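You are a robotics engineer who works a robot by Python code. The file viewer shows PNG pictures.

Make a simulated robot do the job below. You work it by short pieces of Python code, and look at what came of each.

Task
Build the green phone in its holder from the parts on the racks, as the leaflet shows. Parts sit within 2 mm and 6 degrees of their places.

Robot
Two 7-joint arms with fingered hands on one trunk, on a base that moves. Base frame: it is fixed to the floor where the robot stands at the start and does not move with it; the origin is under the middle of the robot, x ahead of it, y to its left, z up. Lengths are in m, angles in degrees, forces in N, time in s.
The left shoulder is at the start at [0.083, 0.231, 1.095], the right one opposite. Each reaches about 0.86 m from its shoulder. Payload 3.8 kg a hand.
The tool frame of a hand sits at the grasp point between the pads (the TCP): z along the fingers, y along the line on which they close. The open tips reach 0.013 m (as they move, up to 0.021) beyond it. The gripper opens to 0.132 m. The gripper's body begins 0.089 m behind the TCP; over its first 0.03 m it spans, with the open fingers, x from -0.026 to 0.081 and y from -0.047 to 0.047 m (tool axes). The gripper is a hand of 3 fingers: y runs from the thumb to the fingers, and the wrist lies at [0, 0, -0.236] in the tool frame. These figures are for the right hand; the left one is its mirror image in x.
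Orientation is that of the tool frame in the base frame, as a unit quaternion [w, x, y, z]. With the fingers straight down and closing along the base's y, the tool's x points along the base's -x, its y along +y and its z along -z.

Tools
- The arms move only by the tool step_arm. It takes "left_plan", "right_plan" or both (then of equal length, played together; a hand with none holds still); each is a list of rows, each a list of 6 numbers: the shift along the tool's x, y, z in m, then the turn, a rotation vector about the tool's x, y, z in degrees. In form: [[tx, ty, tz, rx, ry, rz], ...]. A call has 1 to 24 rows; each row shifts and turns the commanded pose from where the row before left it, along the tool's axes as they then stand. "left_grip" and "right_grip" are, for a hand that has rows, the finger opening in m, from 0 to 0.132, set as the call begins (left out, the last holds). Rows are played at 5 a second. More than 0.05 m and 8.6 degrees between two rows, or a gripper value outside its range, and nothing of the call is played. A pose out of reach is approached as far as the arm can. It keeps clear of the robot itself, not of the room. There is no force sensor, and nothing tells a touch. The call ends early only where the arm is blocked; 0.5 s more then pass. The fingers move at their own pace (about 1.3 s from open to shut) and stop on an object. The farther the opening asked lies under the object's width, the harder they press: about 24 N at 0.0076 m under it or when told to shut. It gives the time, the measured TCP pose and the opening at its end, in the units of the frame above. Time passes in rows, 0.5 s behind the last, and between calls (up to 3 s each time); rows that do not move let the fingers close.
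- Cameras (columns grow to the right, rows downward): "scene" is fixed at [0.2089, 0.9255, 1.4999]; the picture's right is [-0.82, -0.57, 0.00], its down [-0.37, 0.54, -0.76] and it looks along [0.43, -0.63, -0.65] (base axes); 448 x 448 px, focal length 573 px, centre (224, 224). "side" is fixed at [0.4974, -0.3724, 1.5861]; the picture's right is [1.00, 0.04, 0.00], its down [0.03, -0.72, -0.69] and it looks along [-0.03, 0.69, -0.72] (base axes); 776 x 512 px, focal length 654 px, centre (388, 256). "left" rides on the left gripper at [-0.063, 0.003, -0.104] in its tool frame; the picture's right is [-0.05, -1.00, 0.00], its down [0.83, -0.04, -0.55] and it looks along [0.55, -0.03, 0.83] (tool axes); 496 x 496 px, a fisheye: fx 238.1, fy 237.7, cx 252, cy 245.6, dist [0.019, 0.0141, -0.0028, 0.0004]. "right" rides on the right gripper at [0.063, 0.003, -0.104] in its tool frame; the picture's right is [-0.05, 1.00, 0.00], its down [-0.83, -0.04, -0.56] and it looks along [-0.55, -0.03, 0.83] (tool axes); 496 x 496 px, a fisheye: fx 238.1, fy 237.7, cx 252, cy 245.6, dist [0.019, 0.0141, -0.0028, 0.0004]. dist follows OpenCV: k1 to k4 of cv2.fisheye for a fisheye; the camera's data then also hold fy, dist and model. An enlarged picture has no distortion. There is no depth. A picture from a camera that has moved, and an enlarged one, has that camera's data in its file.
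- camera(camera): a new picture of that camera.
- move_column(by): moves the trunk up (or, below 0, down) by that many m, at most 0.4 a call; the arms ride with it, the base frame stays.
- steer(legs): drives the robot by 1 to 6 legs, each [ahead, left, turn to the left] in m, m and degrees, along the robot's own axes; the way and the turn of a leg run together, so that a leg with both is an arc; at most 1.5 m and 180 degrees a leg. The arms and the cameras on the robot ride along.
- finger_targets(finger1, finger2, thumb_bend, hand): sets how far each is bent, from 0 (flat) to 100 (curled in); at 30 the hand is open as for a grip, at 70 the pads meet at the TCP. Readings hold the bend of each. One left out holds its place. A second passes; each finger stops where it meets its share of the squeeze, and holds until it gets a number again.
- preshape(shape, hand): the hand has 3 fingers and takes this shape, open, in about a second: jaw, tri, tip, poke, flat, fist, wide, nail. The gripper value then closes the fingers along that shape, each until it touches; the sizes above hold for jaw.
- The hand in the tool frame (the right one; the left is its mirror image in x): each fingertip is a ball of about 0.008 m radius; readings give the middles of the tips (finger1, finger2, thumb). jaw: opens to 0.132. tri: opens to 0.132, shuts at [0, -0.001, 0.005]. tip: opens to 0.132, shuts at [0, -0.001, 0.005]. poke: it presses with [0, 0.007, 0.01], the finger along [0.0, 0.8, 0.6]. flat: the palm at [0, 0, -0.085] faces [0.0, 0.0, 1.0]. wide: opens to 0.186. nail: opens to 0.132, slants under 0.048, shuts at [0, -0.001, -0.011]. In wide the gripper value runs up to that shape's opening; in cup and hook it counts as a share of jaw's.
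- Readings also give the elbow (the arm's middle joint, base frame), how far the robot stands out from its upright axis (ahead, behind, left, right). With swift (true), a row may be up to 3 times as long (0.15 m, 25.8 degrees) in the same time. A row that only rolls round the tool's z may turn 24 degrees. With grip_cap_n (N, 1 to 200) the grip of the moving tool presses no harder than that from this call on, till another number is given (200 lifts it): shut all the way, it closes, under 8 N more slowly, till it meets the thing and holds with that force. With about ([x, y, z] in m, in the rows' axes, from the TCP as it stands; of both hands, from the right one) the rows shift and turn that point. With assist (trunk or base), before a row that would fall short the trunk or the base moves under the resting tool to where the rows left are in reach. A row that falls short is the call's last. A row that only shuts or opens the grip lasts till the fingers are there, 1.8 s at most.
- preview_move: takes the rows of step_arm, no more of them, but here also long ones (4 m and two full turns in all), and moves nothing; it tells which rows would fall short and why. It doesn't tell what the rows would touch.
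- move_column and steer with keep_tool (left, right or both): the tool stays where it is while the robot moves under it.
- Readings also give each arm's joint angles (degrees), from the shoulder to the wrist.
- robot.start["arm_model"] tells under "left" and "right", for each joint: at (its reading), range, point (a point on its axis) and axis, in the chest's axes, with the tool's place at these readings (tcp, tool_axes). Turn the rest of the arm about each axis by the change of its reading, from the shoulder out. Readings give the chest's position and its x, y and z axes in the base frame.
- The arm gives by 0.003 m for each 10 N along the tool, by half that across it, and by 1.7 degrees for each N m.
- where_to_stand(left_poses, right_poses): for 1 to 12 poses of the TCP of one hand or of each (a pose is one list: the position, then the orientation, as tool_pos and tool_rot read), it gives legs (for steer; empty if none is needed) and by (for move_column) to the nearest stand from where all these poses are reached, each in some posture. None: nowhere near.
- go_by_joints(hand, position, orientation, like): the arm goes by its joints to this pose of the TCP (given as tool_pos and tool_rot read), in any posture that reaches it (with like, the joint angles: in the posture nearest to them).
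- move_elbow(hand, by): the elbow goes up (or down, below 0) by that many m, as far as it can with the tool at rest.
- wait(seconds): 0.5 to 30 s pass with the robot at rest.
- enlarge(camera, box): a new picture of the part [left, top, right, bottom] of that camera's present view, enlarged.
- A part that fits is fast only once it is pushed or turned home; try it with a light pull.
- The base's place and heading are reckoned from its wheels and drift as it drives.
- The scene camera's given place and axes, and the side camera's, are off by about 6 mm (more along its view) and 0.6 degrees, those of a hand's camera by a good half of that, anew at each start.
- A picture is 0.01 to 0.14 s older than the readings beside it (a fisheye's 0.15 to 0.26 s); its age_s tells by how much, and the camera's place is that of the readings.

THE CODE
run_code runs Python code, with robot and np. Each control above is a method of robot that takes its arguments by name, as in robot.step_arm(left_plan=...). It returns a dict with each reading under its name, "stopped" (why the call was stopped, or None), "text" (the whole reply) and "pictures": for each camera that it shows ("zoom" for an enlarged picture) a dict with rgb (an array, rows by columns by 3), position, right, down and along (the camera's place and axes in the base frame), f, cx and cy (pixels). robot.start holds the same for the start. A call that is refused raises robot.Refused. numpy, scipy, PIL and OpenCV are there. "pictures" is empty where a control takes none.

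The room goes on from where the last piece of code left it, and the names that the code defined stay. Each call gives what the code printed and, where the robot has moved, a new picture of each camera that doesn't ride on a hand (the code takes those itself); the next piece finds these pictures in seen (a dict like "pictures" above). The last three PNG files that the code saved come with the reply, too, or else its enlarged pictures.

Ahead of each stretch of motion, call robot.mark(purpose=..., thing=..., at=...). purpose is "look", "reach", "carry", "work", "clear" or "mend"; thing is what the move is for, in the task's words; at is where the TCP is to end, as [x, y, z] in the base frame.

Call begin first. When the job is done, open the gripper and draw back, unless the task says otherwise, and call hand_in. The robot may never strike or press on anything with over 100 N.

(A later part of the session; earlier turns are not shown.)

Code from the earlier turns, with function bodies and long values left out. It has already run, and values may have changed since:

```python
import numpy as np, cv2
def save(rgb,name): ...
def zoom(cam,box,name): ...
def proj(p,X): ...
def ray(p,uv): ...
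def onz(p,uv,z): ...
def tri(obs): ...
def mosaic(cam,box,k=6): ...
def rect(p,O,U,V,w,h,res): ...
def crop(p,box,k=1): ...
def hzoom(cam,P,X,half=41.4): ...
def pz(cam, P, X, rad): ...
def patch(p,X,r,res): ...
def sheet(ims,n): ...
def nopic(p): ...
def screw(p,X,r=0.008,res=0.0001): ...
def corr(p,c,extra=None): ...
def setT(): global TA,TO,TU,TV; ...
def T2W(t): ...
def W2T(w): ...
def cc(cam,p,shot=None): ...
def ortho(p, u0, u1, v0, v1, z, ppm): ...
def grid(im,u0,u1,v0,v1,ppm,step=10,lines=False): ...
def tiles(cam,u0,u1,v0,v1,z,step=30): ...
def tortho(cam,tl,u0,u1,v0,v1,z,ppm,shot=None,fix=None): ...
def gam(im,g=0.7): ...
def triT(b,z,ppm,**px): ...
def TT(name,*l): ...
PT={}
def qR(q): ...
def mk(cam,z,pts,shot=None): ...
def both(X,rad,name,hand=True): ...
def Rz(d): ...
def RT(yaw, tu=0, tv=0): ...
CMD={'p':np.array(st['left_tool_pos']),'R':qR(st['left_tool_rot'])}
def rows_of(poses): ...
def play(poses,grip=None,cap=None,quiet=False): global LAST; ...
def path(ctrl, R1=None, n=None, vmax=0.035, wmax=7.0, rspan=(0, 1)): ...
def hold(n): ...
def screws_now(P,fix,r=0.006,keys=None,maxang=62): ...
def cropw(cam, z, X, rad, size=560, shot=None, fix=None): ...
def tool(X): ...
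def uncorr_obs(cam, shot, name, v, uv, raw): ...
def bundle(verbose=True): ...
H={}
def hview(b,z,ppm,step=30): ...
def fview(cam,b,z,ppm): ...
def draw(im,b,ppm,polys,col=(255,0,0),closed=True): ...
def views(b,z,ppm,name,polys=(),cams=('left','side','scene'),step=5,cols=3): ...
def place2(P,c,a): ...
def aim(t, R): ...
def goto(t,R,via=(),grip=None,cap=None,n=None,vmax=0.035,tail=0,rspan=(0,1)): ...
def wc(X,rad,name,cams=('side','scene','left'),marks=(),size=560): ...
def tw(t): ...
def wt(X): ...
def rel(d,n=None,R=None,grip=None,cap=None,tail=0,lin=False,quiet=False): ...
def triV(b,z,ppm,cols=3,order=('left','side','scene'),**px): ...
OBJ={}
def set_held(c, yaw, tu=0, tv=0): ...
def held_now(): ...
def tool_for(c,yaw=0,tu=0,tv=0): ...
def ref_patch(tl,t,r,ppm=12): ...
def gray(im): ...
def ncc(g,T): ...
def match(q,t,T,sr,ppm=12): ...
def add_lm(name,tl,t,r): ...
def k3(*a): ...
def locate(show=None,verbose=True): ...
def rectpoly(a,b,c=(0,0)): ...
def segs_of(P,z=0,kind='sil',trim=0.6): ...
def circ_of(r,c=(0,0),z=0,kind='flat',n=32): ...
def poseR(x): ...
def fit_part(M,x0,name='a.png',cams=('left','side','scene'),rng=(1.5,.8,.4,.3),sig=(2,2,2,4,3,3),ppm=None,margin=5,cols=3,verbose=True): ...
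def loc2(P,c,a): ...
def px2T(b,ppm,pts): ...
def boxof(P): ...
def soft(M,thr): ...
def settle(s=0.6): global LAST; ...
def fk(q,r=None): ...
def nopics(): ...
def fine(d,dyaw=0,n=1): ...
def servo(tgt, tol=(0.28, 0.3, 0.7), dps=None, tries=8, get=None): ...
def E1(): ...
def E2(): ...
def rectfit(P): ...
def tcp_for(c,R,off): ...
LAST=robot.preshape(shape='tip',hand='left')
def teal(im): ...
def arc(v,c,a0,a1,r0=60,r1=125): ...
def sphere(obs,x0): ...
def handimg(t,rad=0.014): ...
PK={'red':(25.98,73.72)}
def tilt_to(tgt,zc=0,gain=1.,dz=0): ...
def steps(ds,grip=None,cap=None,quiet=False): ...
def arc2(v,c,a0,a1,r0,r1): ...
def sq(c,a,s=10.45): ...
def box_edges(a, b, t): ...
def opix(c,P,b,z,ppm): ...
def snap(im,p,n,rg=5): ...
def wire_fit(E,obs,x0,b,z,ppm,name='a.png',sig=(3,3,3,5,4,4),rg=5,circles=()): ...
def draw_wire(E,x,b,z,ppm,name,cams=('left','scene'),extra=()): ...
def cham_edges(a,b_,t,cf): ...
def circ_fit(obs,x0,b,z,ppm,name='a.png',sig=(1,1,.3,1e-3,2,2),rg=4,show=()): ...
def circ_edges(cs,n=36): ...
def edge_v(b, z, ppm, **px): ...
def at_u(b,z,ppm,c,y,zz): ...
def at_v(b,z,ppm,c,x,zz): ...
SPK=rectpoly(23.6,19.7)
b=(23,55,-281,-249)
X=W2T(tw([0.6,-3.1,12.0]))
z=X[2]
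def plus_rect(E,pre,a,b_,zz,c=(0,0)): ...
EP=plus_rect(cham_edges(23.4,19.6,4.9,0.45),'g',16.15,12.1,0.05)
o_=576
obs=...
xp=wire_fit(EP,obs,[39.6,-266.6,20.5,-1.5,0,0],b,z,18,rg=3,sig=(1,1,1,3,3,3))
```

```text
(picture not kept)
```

```python
set_held(xp[:3],-1.9,0,0.3)
PK['speaker']=(-20.08,-68.6)
H['dp']=np.array([-0.3,0.3,-1.9]);H['dr']=np.array([0,-0.1,0.15])
tg=np.r_[PK['speaker'],23.8];t,R=tool_for(tg,0);print(t.round(2))
robot.mark(purpose='carry',thing='black speaker',at=list(T2W(t-[0,0,2.5])))
goto(t,R,via=[(38,-255,66),(t[0]+4,t[1]-14,68)],vmax=0.03)
settle(0.7);locate()
c,e=held_now();print(c.round(2),e.round(2))
b=(-36,-4,-84,-52);z=17
draw_wire(EP,np.r_[c,e],b,z,18,'a.png',extra=[(place2(rectpoly(24.45,20.9),PK['speaker'],0),15)],cams=('left','side','scene'))
nopics()
```

```text
held at [ 0.55 -3.17 12.4 ]
[-19.62 -65.4   36.19]
t 161.5 n 11 cmdT [-19.3 -65.7  38.1] err [ 0.3 -0.7  0.7] [ 0.02 -0.01  0.19] w 0.0016 stopped None
t 162.2 read-cmd [ 0.  -0.5  0.6] w 0.0016
loc 7/7 B-- M+- S-- H- M-- uc0 uc1 rms 0.4 ex [0.6 0.8 2.9] [-0.04 -0.09  0.02] TCP [-19.22 -65.63  36.69] -cmd [ 0.1   0.07 -1.4 ] [ 0.1  -0.09  0.21]
[-19.68 -68.81  24.29] [0.06 0.1  0.01]
at 162 s; pictures: scene, side, a.png, dot.png
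```

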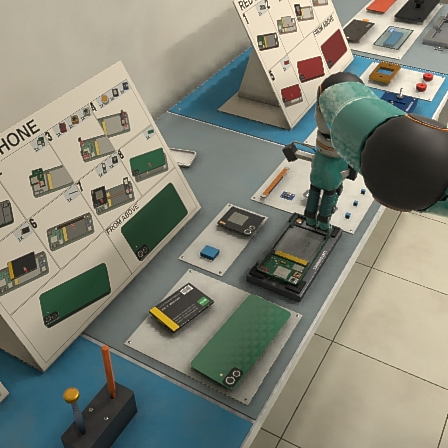

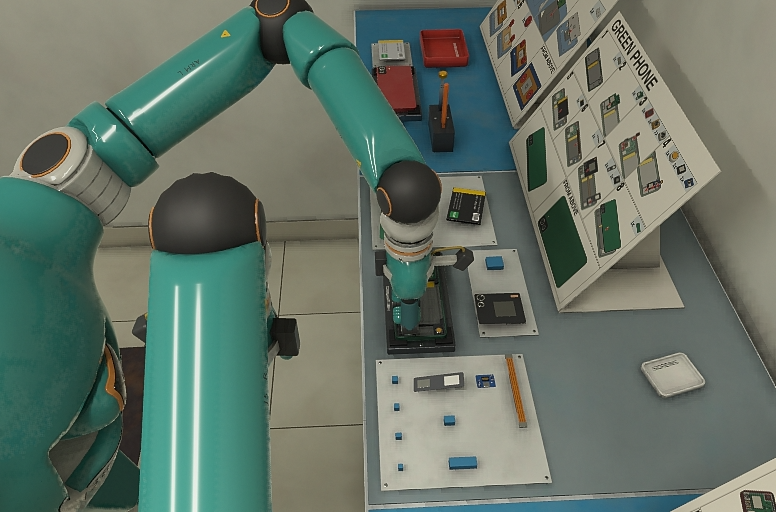

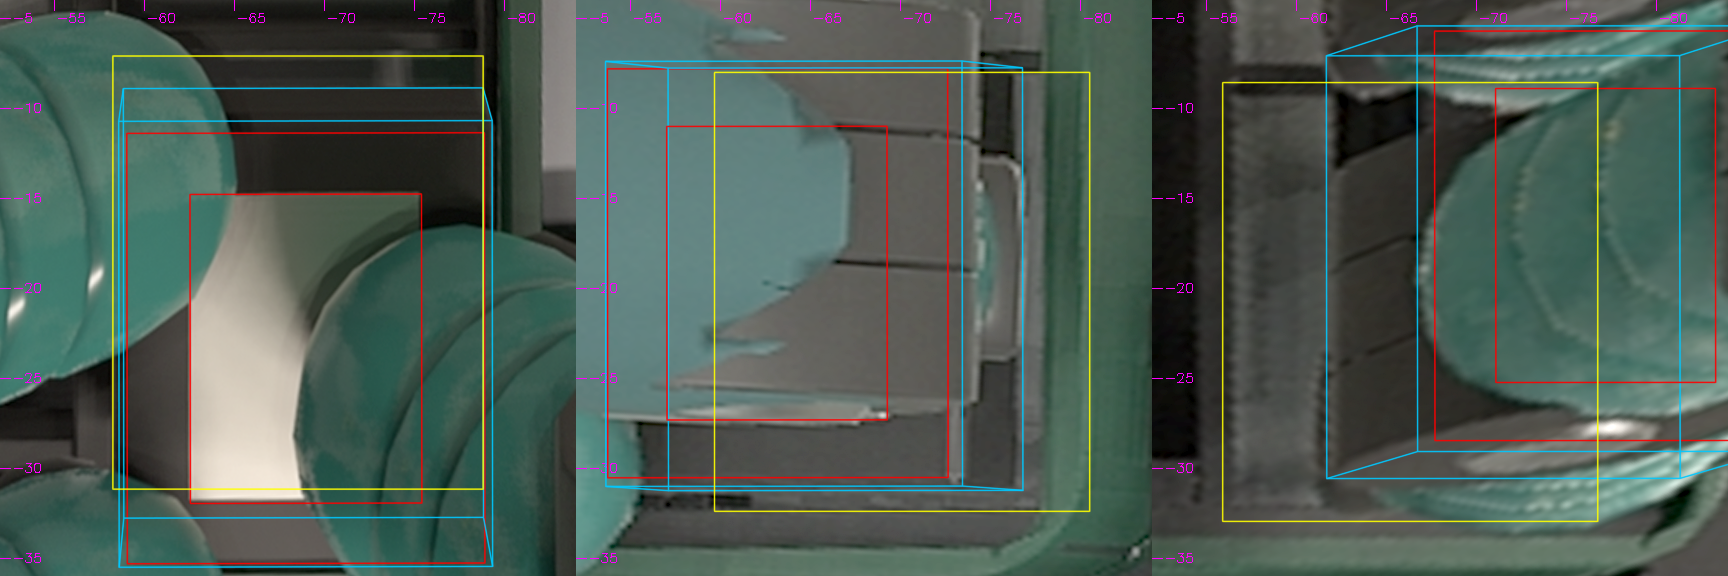

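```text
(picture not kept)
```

```python
steps([(0.1,0.6,-1.3),(0,0.2,-1.2),(-0.2,0,-0.4),(-0.6,-0.6,0)],quiet=True);settle(0.7);locate();print(LAST['left_fingertips'])
c,e=held_now();print(c.round(2),e.round(2))
draw_wire(EP,np.r_[c,e],b,z,18,'a.png',extra=[(place2(rectpoly(24.45,20.9),PK['speaker'],0),15)],cams=('left','side','scene'))
ims=[grid(gam(hview(b,z,18) if c_=='left' else fview(c_,b,z,18),.6).copy(),*b,18,5) for c_ in ('left','side','scene')];save(sheet(ims,3),'b.png')
nopics()
```

```text
t 164.0 read-cmd [-0.6 -0.9  0.2] w 0.0015
loc 6/6 B-- M+- S-- H- M-- uc0 rms 0.3 ex [-0.2 -0.2  1.8] [-0.01  0.    0.08] TCP [-20.31 -65.96  33.3 ] -cmd [-0.29 -0.46 -1.9 ] [ 0.13 -0.13  0.22]
[[-0.012, 0.0099, 0.0047], [0.0117, 0.009, 0.0059], [0.0002, -0.0097, 0.0046]]
[-20.76 -69.13  20.9 ] [ 0.07  0.13 -0.03]
at 164 s; pictures: scene, side, a.png, b.png, dot.png
```

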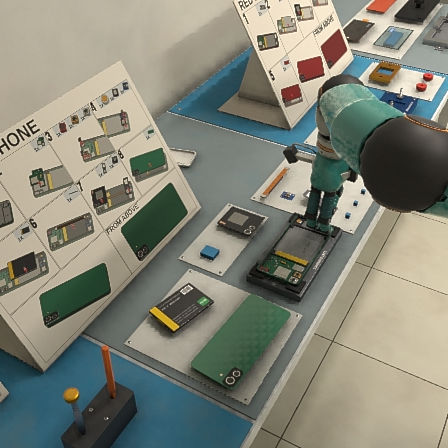

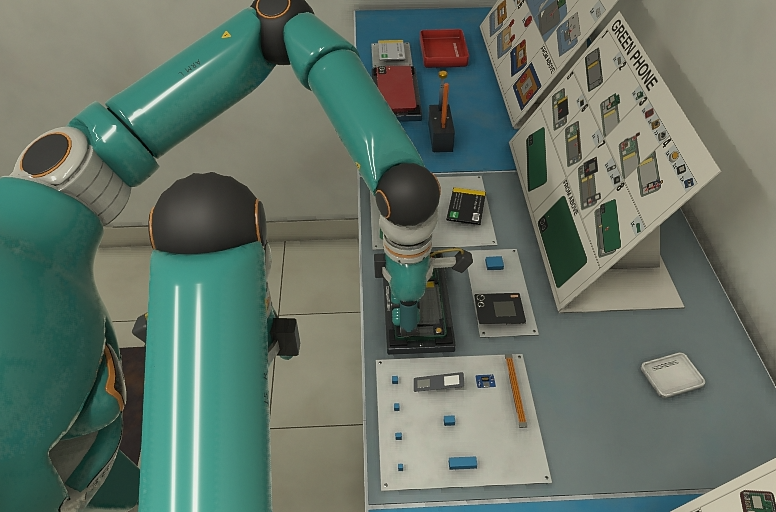

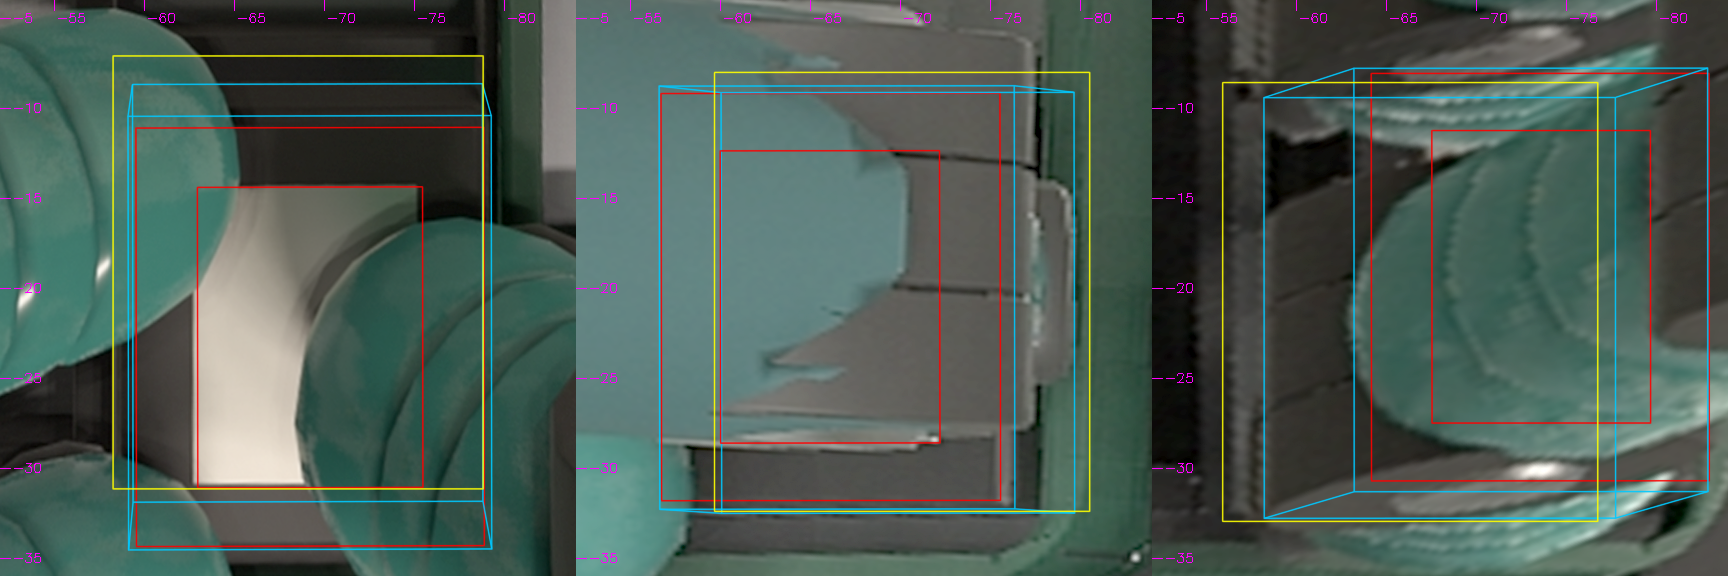

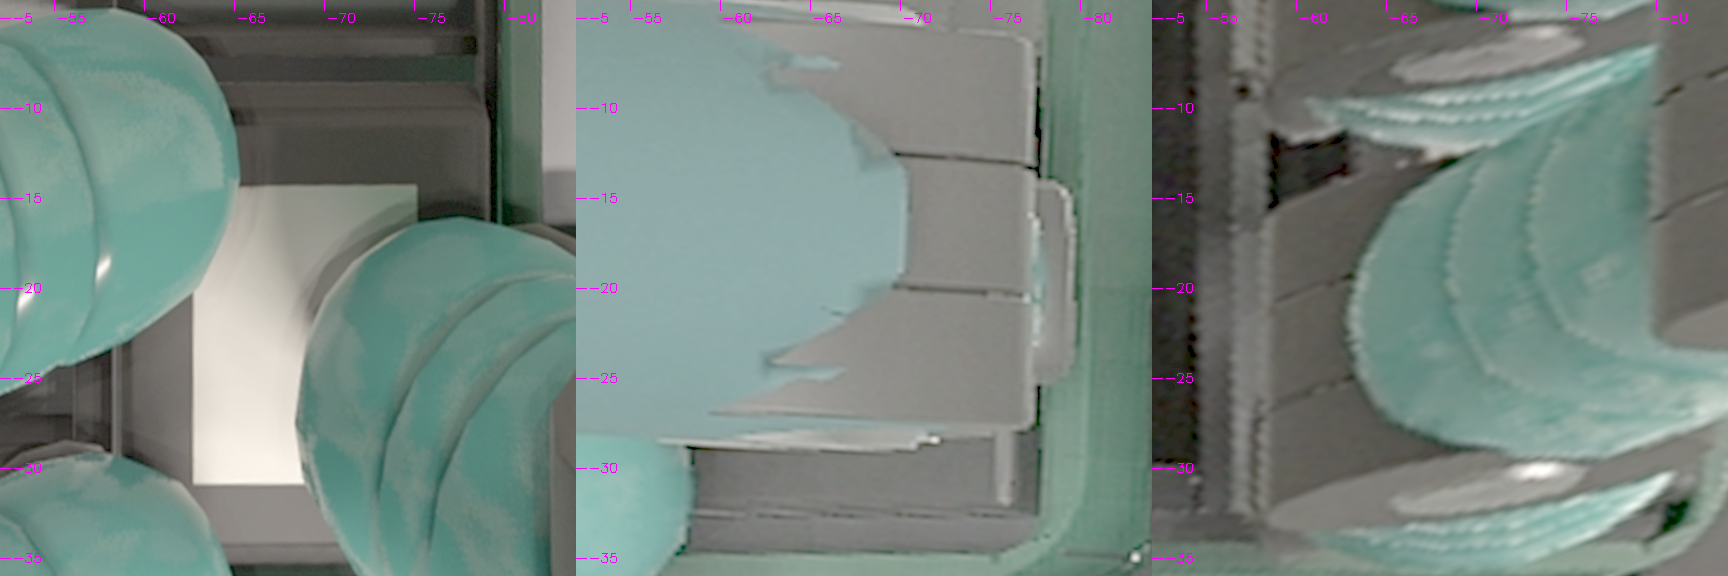

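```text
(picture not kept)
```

```python
robot.mark(purpose='clear',thing='black speaker',at=list(H['p']))
play(hold(2),grip=0.010);settle(0.5);locate();OBJ.clear()
xp=fit_part(segs_of(rectpoly(16.15,12.1),kind='flat'),[-20.5,-68.7,17.35,0,0,0],name='a.png',sig=(1,1,1,2,5,5),rng=(1.0,.5,.3),margin=9)
nopics()
```

```text
t 164.9 n 2 cmdT [-20.  -65.5  35.2] err [-0.9 -1.2  0.2] [ 0.02 -0.01  0.19] w 0.0106 stopped None
t 165.4 read-cmd [-0.8 -1.1  0.2] w 0.0107
loc 6/6 B-- M+- S-- H- M-- uc0 rms 0.3 ex [-0.1 -0.2  1.9] [-0.01 -0.    0.08] TCP [-20.54 -66.21  33.27] -cmd [-0.52 -0.71 -1.92] [ 0.1  -0.1   0.21]
fit [-20.62 -68.62  16.87  -0.41   0.8   -0.5 ] ['left 44/46', 'side 4/9', 'scene 9/16']
at 165 s; pictures: scene, side, a.png, dot.png
```

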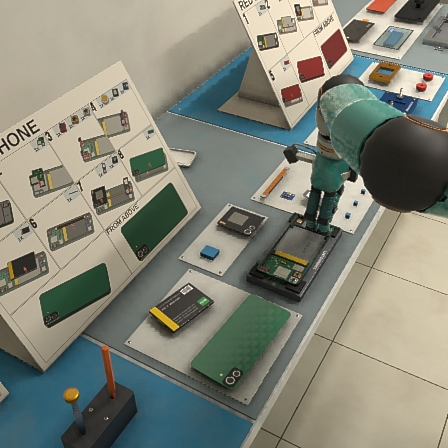

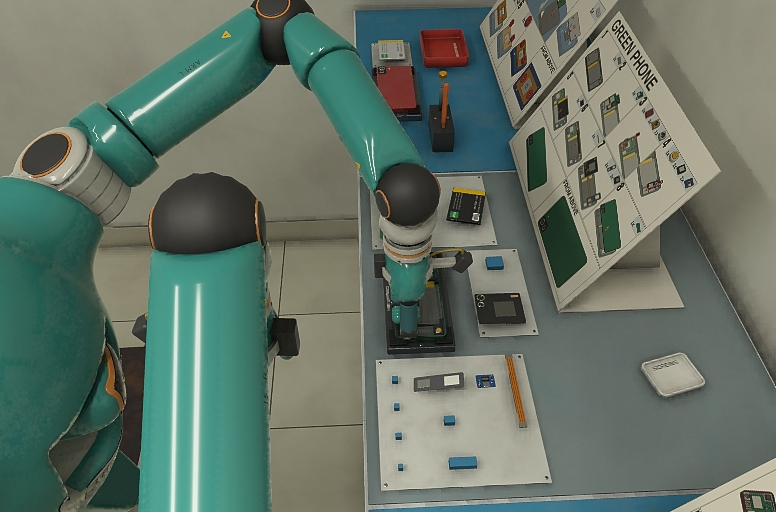

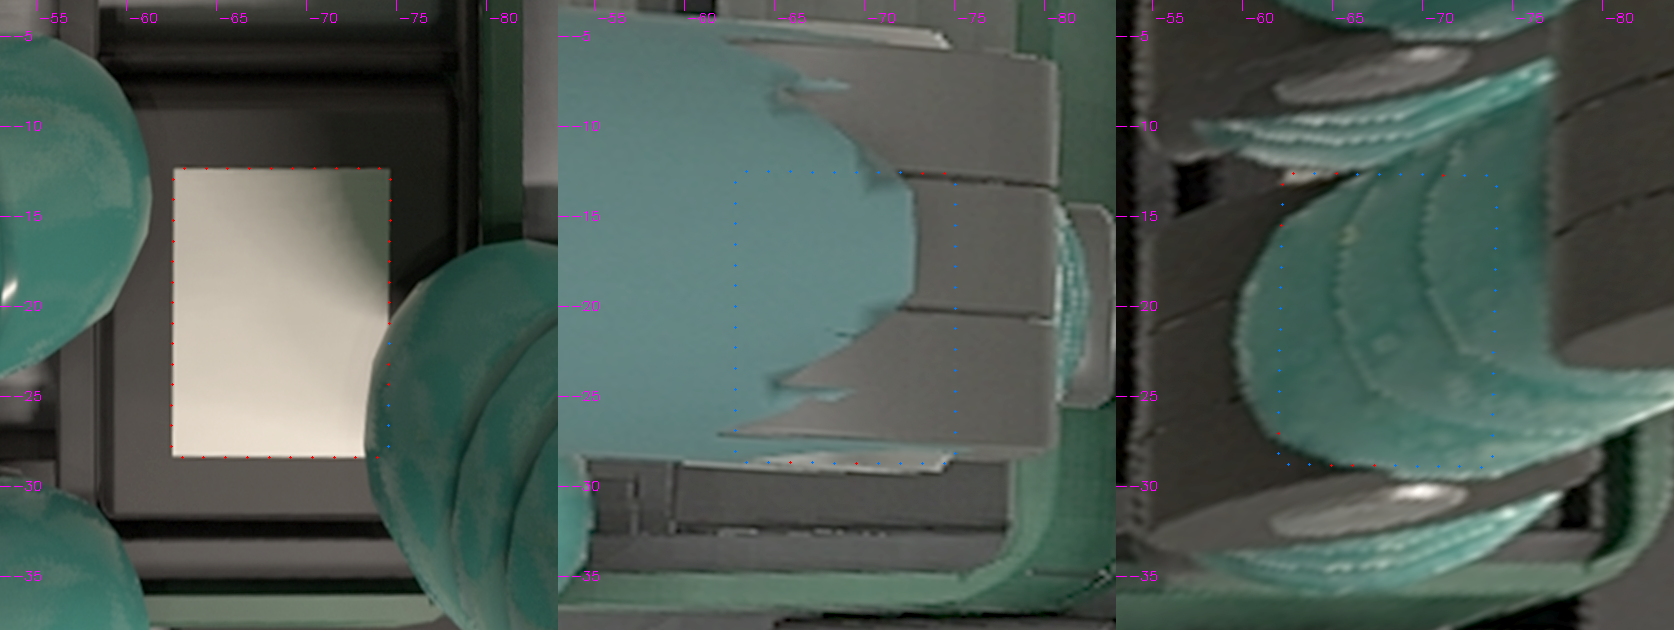

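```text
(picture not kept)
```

```python
ims=views((67,101,-162,-130),-0.5,22,'a.png',cams=('side','scene'),cols=2)
print(PT.keys())
nopics()
```

```text
dict_keys(['post', 'silver', 'gold', 'red', 'motor', 'spk', 'blue', 'flex', 'lcov', 'bat'])
at 165 s; pictures: a.png, dot.png
```

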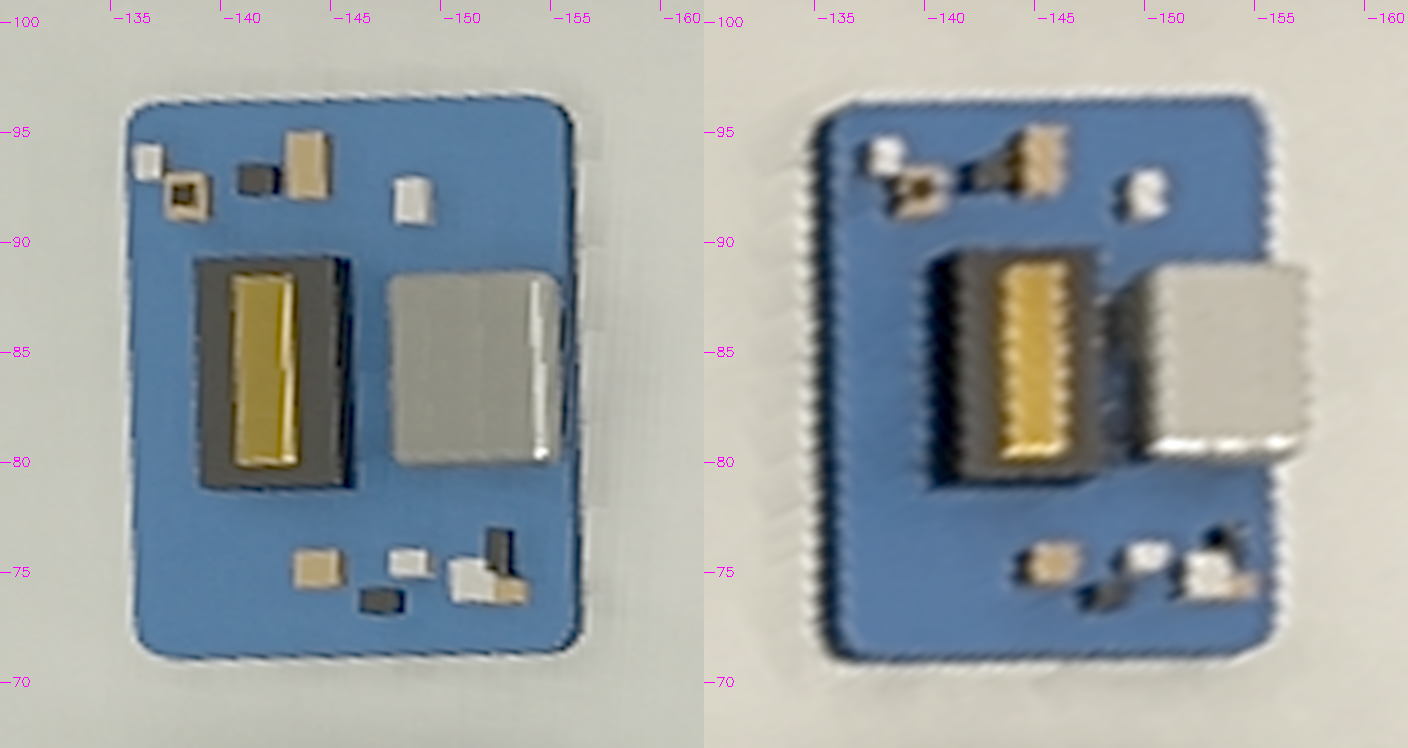

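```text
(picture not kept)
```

```python
H['dp']=np.array([0,0.2,-1.7]);H['dr']=np.array([0,0.0,0.2])
cb=np.array([83.94,-145.94,-0.5]);ab=0.9
Rb=RT(ab);tb=tcp_for(cb,Rb,[0,-1.5,0]);tb[2]=-3.95;print(tb.round(2))
robot.mark(purpose='reach',thing='blue charging board',at=list(T2W(tb)))
goto(np.r_[tb[:2],48],Rb,via=[(-20,-66,62),(60,-125,66)],vmax=0.036)
LAST=robot.preshape(shape='nail',hand='left');print(LAST['t'],LAST['left_fingertips'])
p,Rc=aim(tb+[0,0,6],Rb);p0=CMD['p'].copy()
fr=[0.04,0.12,0.25,0.42,0.6,0.77,0.9,0.97,1]
play([(p0+(p-p0)*f,Rc) for f in fr],grip=0.022)
settle(0.7);locate();print(LAST['left_fingertips'])
print('part in tool',wt(T2W(cb)))
o=wc(T2W(cb+[0,0,3]),0.026,'a.png')
nopics()
```

```text
[  83.92 -144.44   -3.95]
t 167.1 n 6 cmdT [  83.9 -144.6   49.7] err [-0.6 -0.7 -0.2] [-0.1  -0.23 -0.23] w 0.0107 stopped None
168.0 [[-0.0118, 0.073, 0.0062], [0.0114, 0.0719, 0.0061], [0.0002, -0.0718, 0.0055]]
t 170.3 n 9 cmdT [  83.9 -144.6    3.8] err [ 2.3 -0.6 -0. ] [-0.1  -0.35 -0.23] w 0.0246 stopped None
t 171.0 read-cmd [ 2.3 -0.6  0.1] w 0.0227
loc 8/8 M-+ S+- S++ S-+ H- M-- uc2 uc3 rms 0.5 ex [ 1.1 -0.8  1.3] [ 0.02 -0.06  0.11] TCP [  85.18 -145.55    2.12] -cmd [ 1.27 -0.91 -1.63] [-0.06 -0.3  -0.1 ]
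[[-0.0121, 0.019, -0.0104], [0.0115, 0.0192, -0.0114], [0.0001, -0.0204, -0.0122]]
part in tool [ 1.3 -0.4  2.6]
at 171 s; pictures: scene, side, a.png, dot.png
```

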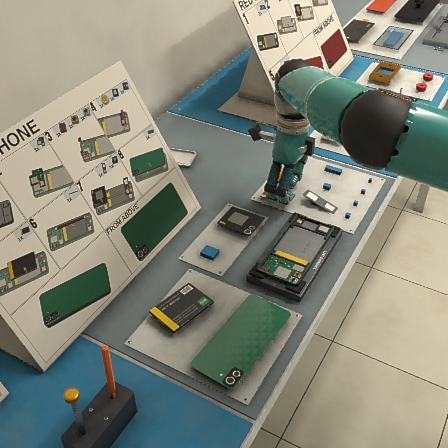

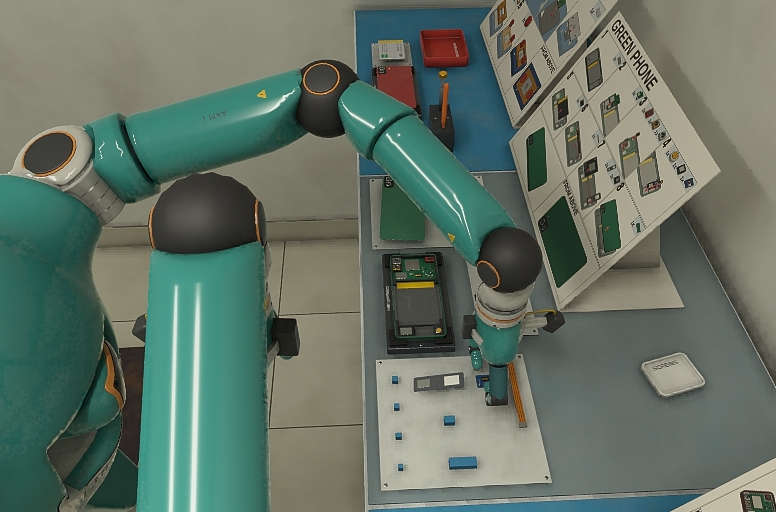

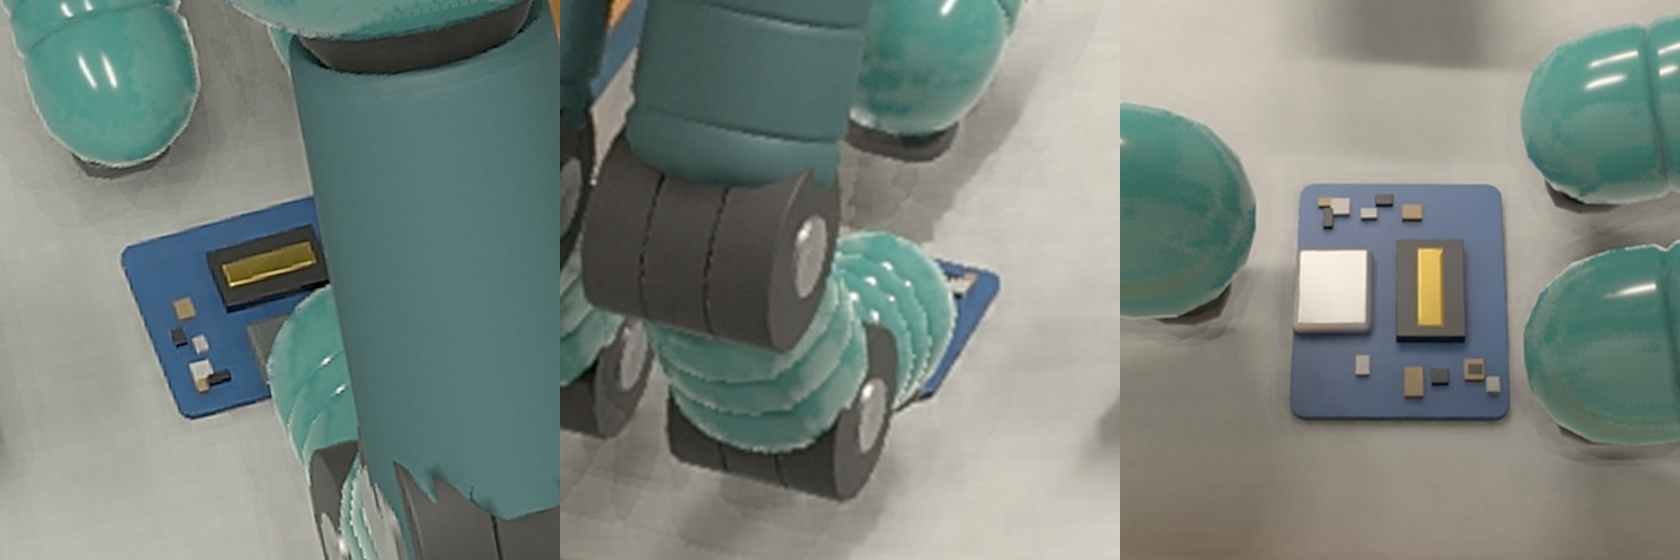

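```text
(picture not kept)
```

```python
steps([(-0.6,0.5,-2.2),(-0.2,0.1,-2.2),(0,0,-1.5),(0,0,-0.8)],quiet=True)
settle(0.7);locate();print(LAST['left_fingertips'])
print('part in tool',wt(T2W(cb)))
o=wc(T2W(cb+[0,0,0]),0.024,'a.png')
nopics()
```

```text
t 172.7 read-cmd [ 1.  -0.2  1.4] w 0.0227
loc 6/6 M-+ S++ H- M-- uc2 uc3 rms 0.3 ex [-0.3 -1.3  2.1] [0.   0.04 0.02] TCP [  83.88 -144.81   -5.06] -cmd [ 0.76 -0.77 -2.11] [-0.12 -0.3  -0.07]
[[-0.0121, 0.019, -0.0104], [0.0115, 0.0192, -0.0114], [0.0001, -0.0204, -0.0122]]
part in tool [-0.1 -1.1 -4.6]
at 173 s; pictures: scene, side, a.png, dot.png
```

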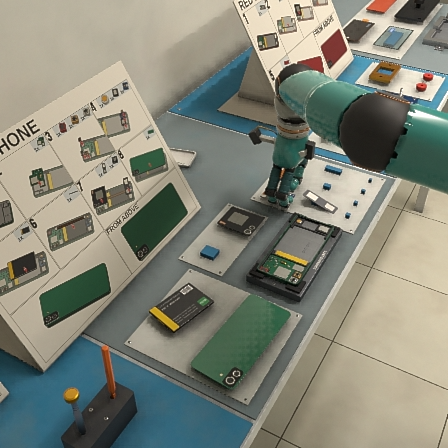

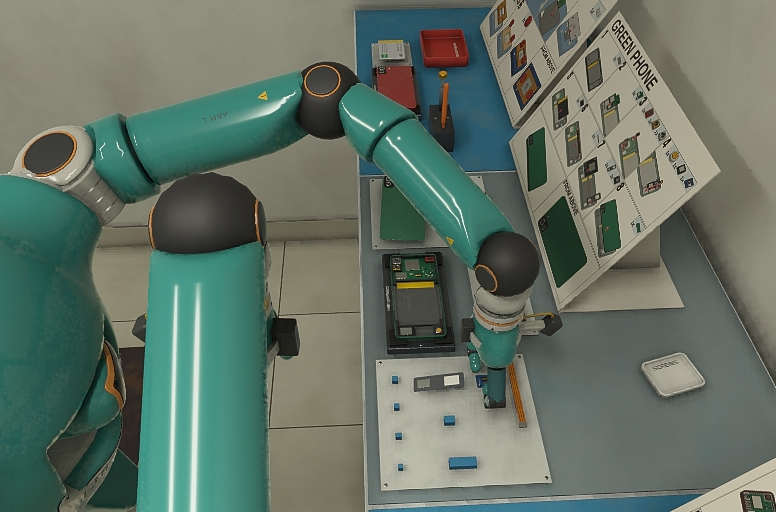

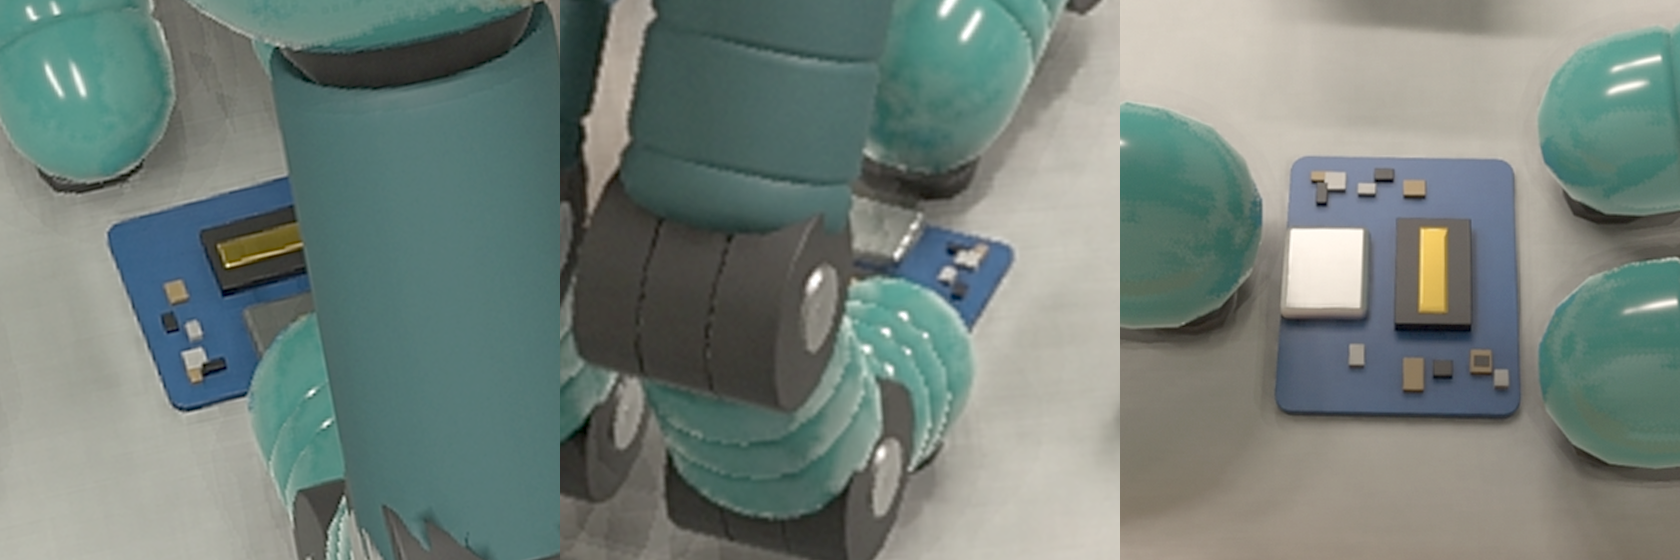

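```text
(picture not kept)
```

```python
play(hold(1),grip=0.0,cap=5);settle(0.5);locate();print(LAST['left_fingertips'])
o=wc(T2W(cb+[0,0,0]),0.024,'a.png')
nopics()
```

```text
t 173.8 n 1 cmdT [  83.1 -144.    -2.9] err [ 0.9 -0.1  1.5] [-0.1  -0.35 -0.23] w 0.0139 stopped None
t 174.3 read-cmd [ 0.9 -0.2  1.6] w 0.0138
loc 6/6 M-+ S++ H- M-- uc2 uc3 rms 0.4 ex [-0.2 -1.1  2.1] [0.02 0.04 0.04] TCP [  83.82 -144.81   -4.86] -cmd [ 0.7  -0.77 -1.91] [-0.11 -0.31 -0.08]
[[-0.0126, 0.0139, -0.0103], [0.0112, 0.0144, -0.0114], [-0.0005, -0.0171, -0.0121]]
at 174 s; pictures: scene, side, a.png, dot.png
```

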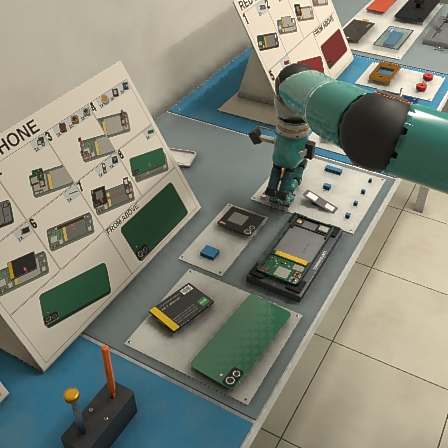

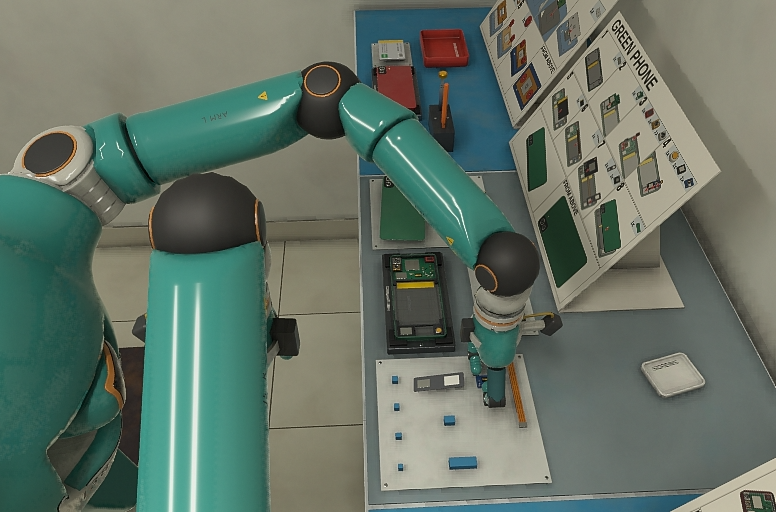

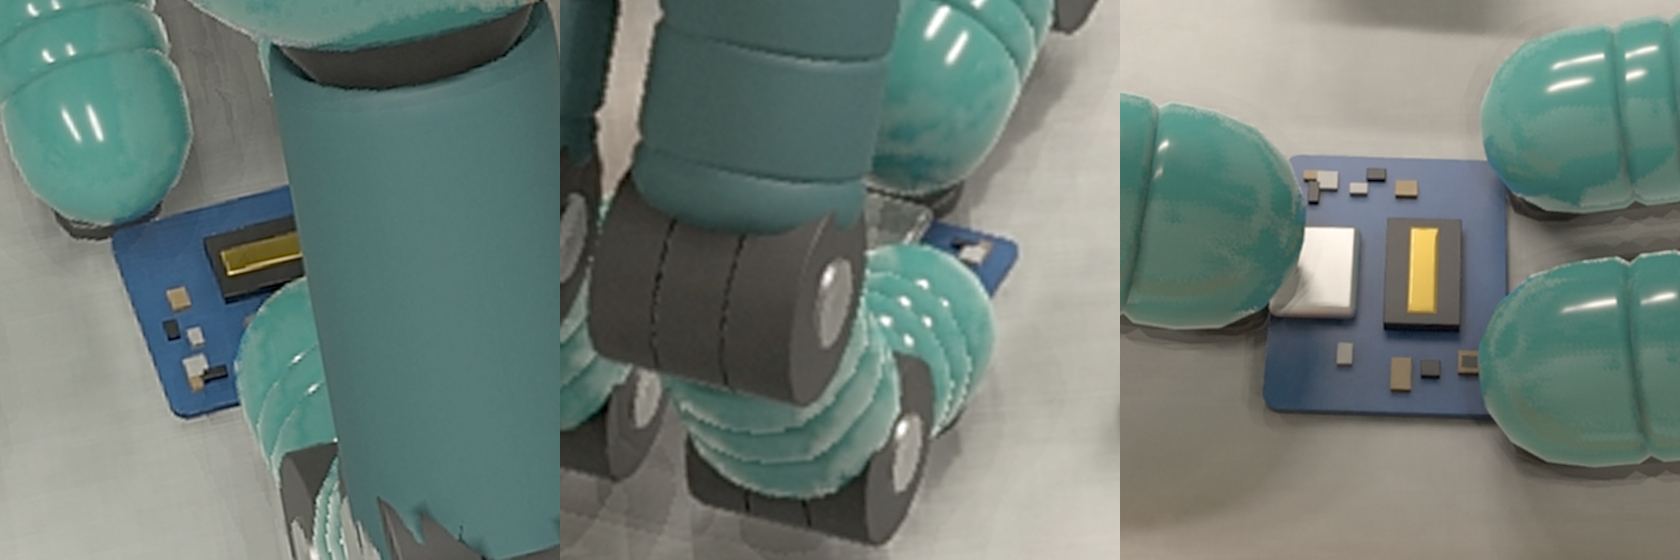

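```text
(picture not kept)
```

```python
robot.mark(purpose='carry',thing='blue charging board',at=list(T2W([6.3,-66.5,16.5])))
steps([(0,0,2),(0,0,4),(0,0,6),(0,0,6)])
settle(0.6);locate();print(LAST['left_fingertips'])
X=W2T(tw([0.1,-2.1,-4.4]));print(X)
b=(67,101,-163,-131);z=X[2]
BLU=rectpoly(25.4,20.0)
ims=views(b,z,18,'a.png',polys=[place2(BLU,X[:2],0.3)],cams=('left','side','scene'),cols=3)
nopics()
```

```text
t 175.5 n 4 cmdT [  83.1 -144.    15.1] err [ 1.   0.  -0.3] [-0.1  -0.35 -0.23] w 0.0132 stopped None
t 176.1 read-cmd [ 0.9 -0.1 -0.2] w 0.0132
loc 8/8 M-+ S+- S++ S-+ H- M-- uc2 uc3 rms 0.4 ex [ 0.3 -0.6  1.5] [ 0.08 -0.03  0.14] TCP [  83.89 -144.26   12.44] -cmd [ 0.77 -0.22 -2.61] [-0.07 -0.32 -0.11]
[[-0.0126, 0.0139, -0.0103], [0.0112, 0.0144, -0.0114], [-0.0005, -0.0171, -0.0121]]
[  83.7823 -146.3518   16.8393]
at 176 s; pictures: scene, side, a.png, dot.png
```

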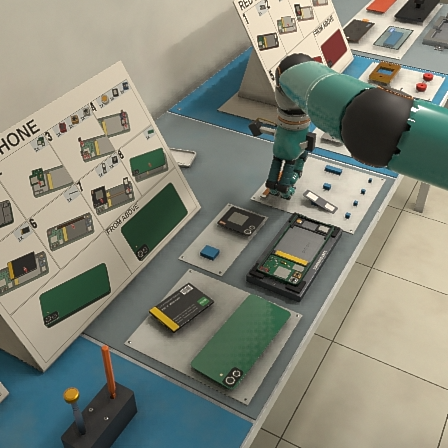

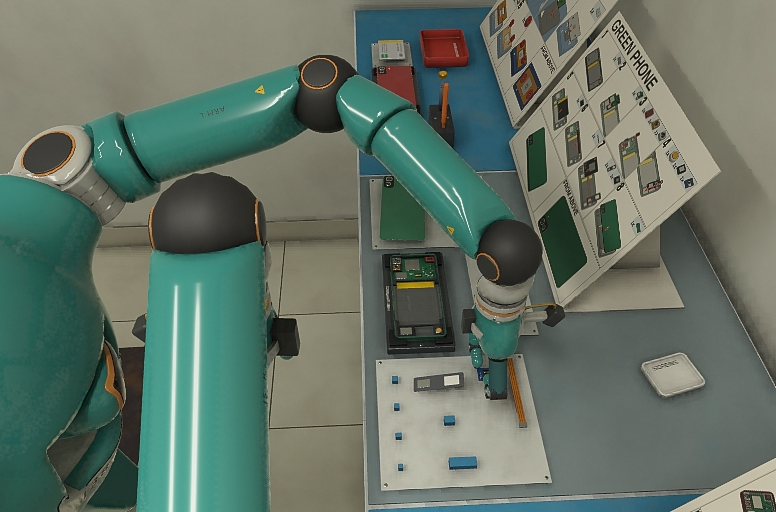

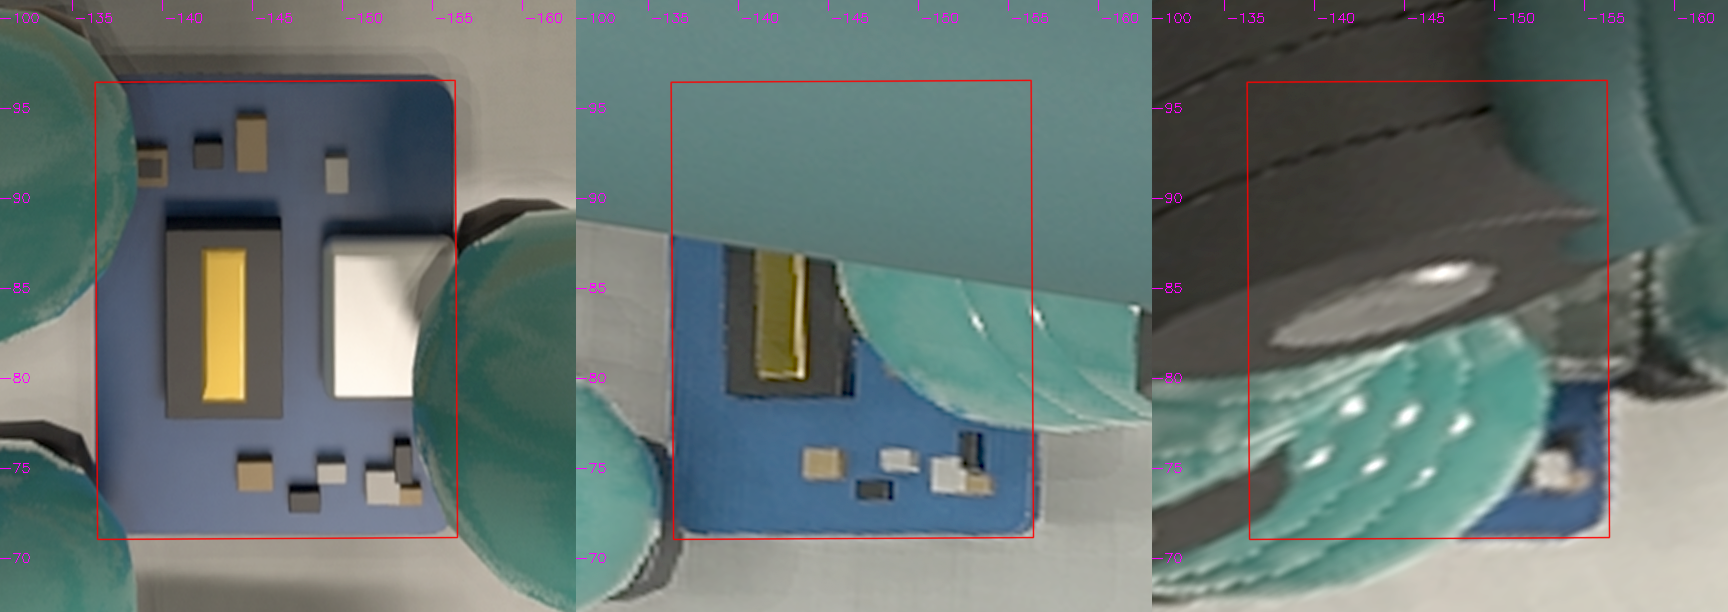

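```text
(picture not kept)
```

```python
EB=box_edges(25.2,19.95,0.85)
o_=576
obs={'left':[('b+u',(150,75)),('b+u',(280,75)),('b+u',(410,75)),('t-u',(160,533)),('t-u',(280,534)),('t-u',(410,535)),('t+v',(96,330)),('t+v',(96,430)),('t-v',(454,115)),('t-v',(455,200))],
 'side':[('t+v',(672-o_,260)),('t+v',(673-o_,400)),('b-u',(720-o_,535)),('b-u',(990-o_,535)),('b-v',(1039-o_,450)),('b-v',(1039-o_,500))],
 'scene':[('t-v',(1611-1152,410)),('t-v',(1610-1152,490)),('b-u',(1500-1152,541)),('b-u',(1560-1152,541))]}
xb=wire_fit(EB,obs,[83.85,-146.35,16.85,0,0,0],b,z,18,rg=3,sig=(1,1,1,3,3,3))
bb=(-12,24,-86,-52)
ims=[grid(gam(fview(c_,bb,14.4,20),.7).copy(),*bb,20,5) for c_ in ('side','scene')]
save(sheet(ims,2),'b.png')
nopics()
```

```text
fit [  83.98 -146.28   16.99   -0.1     0.12   -0.13] sd [0.03 0.03 0.06 0.16 0.32 0.23] res [-0.4  0.1 -0.2 -0.1 -0.6 -0.1 -0.4 -0.3  0.   0.2  0.3  1.6  0.8  0.5 -0.6  0.8 -0.2 -0.6  0.7  0.3]
at 176 s; pictures: a.png, b.png, dot.png
```

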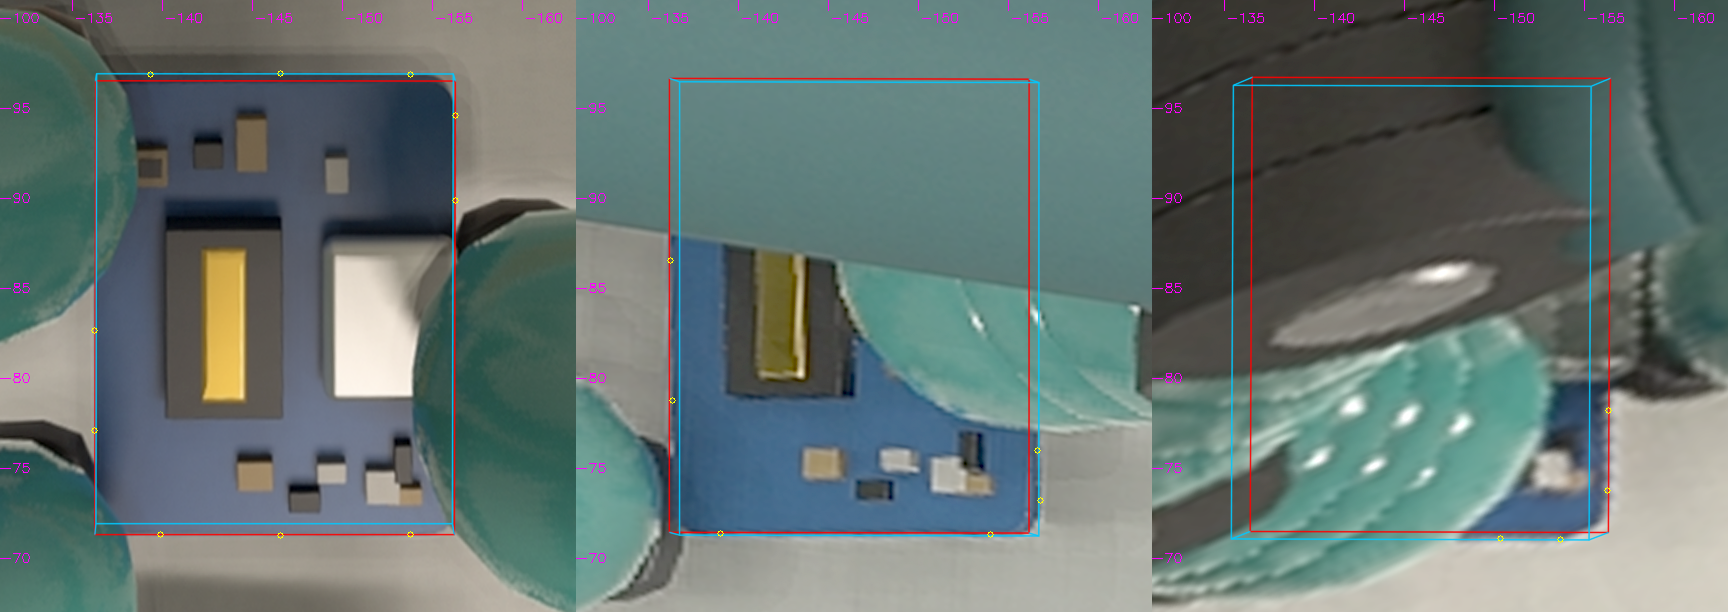

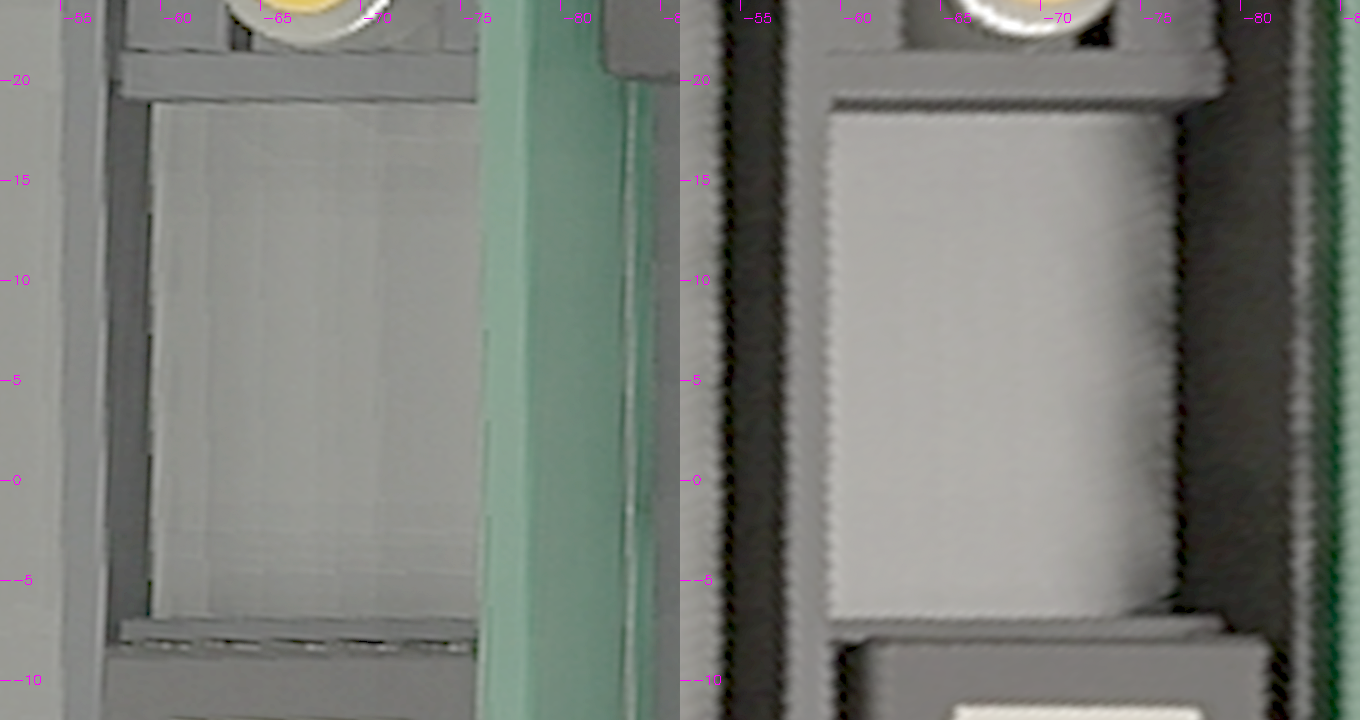

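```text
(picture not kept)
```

```python
set_held(xb[:3],-0.1,0.1,-0.1)
PK['blue']=(6.11,-68.65)
H['dp']=np.array([0.0,0.0,-1.85]);H['dr']=np.array([0.05,-0.1,0.15])
tg=np.r_[PK['blue'][0],PK['blue'][1]-0.15,22.3];t,R=tool_for(tg,0.0);print(t.round(2))
robot.mark(purpose='carry',thing='blue charging board',at=list(T2W(t)))
goto(t,R,via=[(80,-140,45),(t[0]+5,t[1]-5,48)],n=8)
settle(0.7);locate()
c,e=held_now();print(c.round(2),e.round(2))
b=(-11,23,-85,-53);z=17
draw_wire(EB,np.r_[c,e],b,z,18,'a.png',extra=[(place2(rectpoly(26.07,21.0),PK['blue'],0),14.4)],cams=('left','side','scene'))
nopics()
```

```text
held at [-0.1  -2.03 -4.55]
[  6.   -66.79  17.75]
t 178.1 n 8 cmdT [  6.  -66.8  19.6] err [ 1.1  0.2 -1. ] [ 0.11 -0.21 -0.07] w 0.0132 stopped None
t 178.8 read-cmd [ 1.2  0.1 -1.1] w 0.0132
loc 6/6 B-- S+- S-- M-- uc0 uc1 rms 0.4 ex [ 1.4 -1.   1.8] [-0.08 -0.07  0.02] TCP [  5.83 -66.62  16.79] -cmd [-0.16  0.17 -2.81] [ 0.15 -0.14  0.05]
[  5.94 -68.64  21.34] [-0.1   0.1  -0.04]
at 179 s; pictures: scene, side, a.png, dot.png
```

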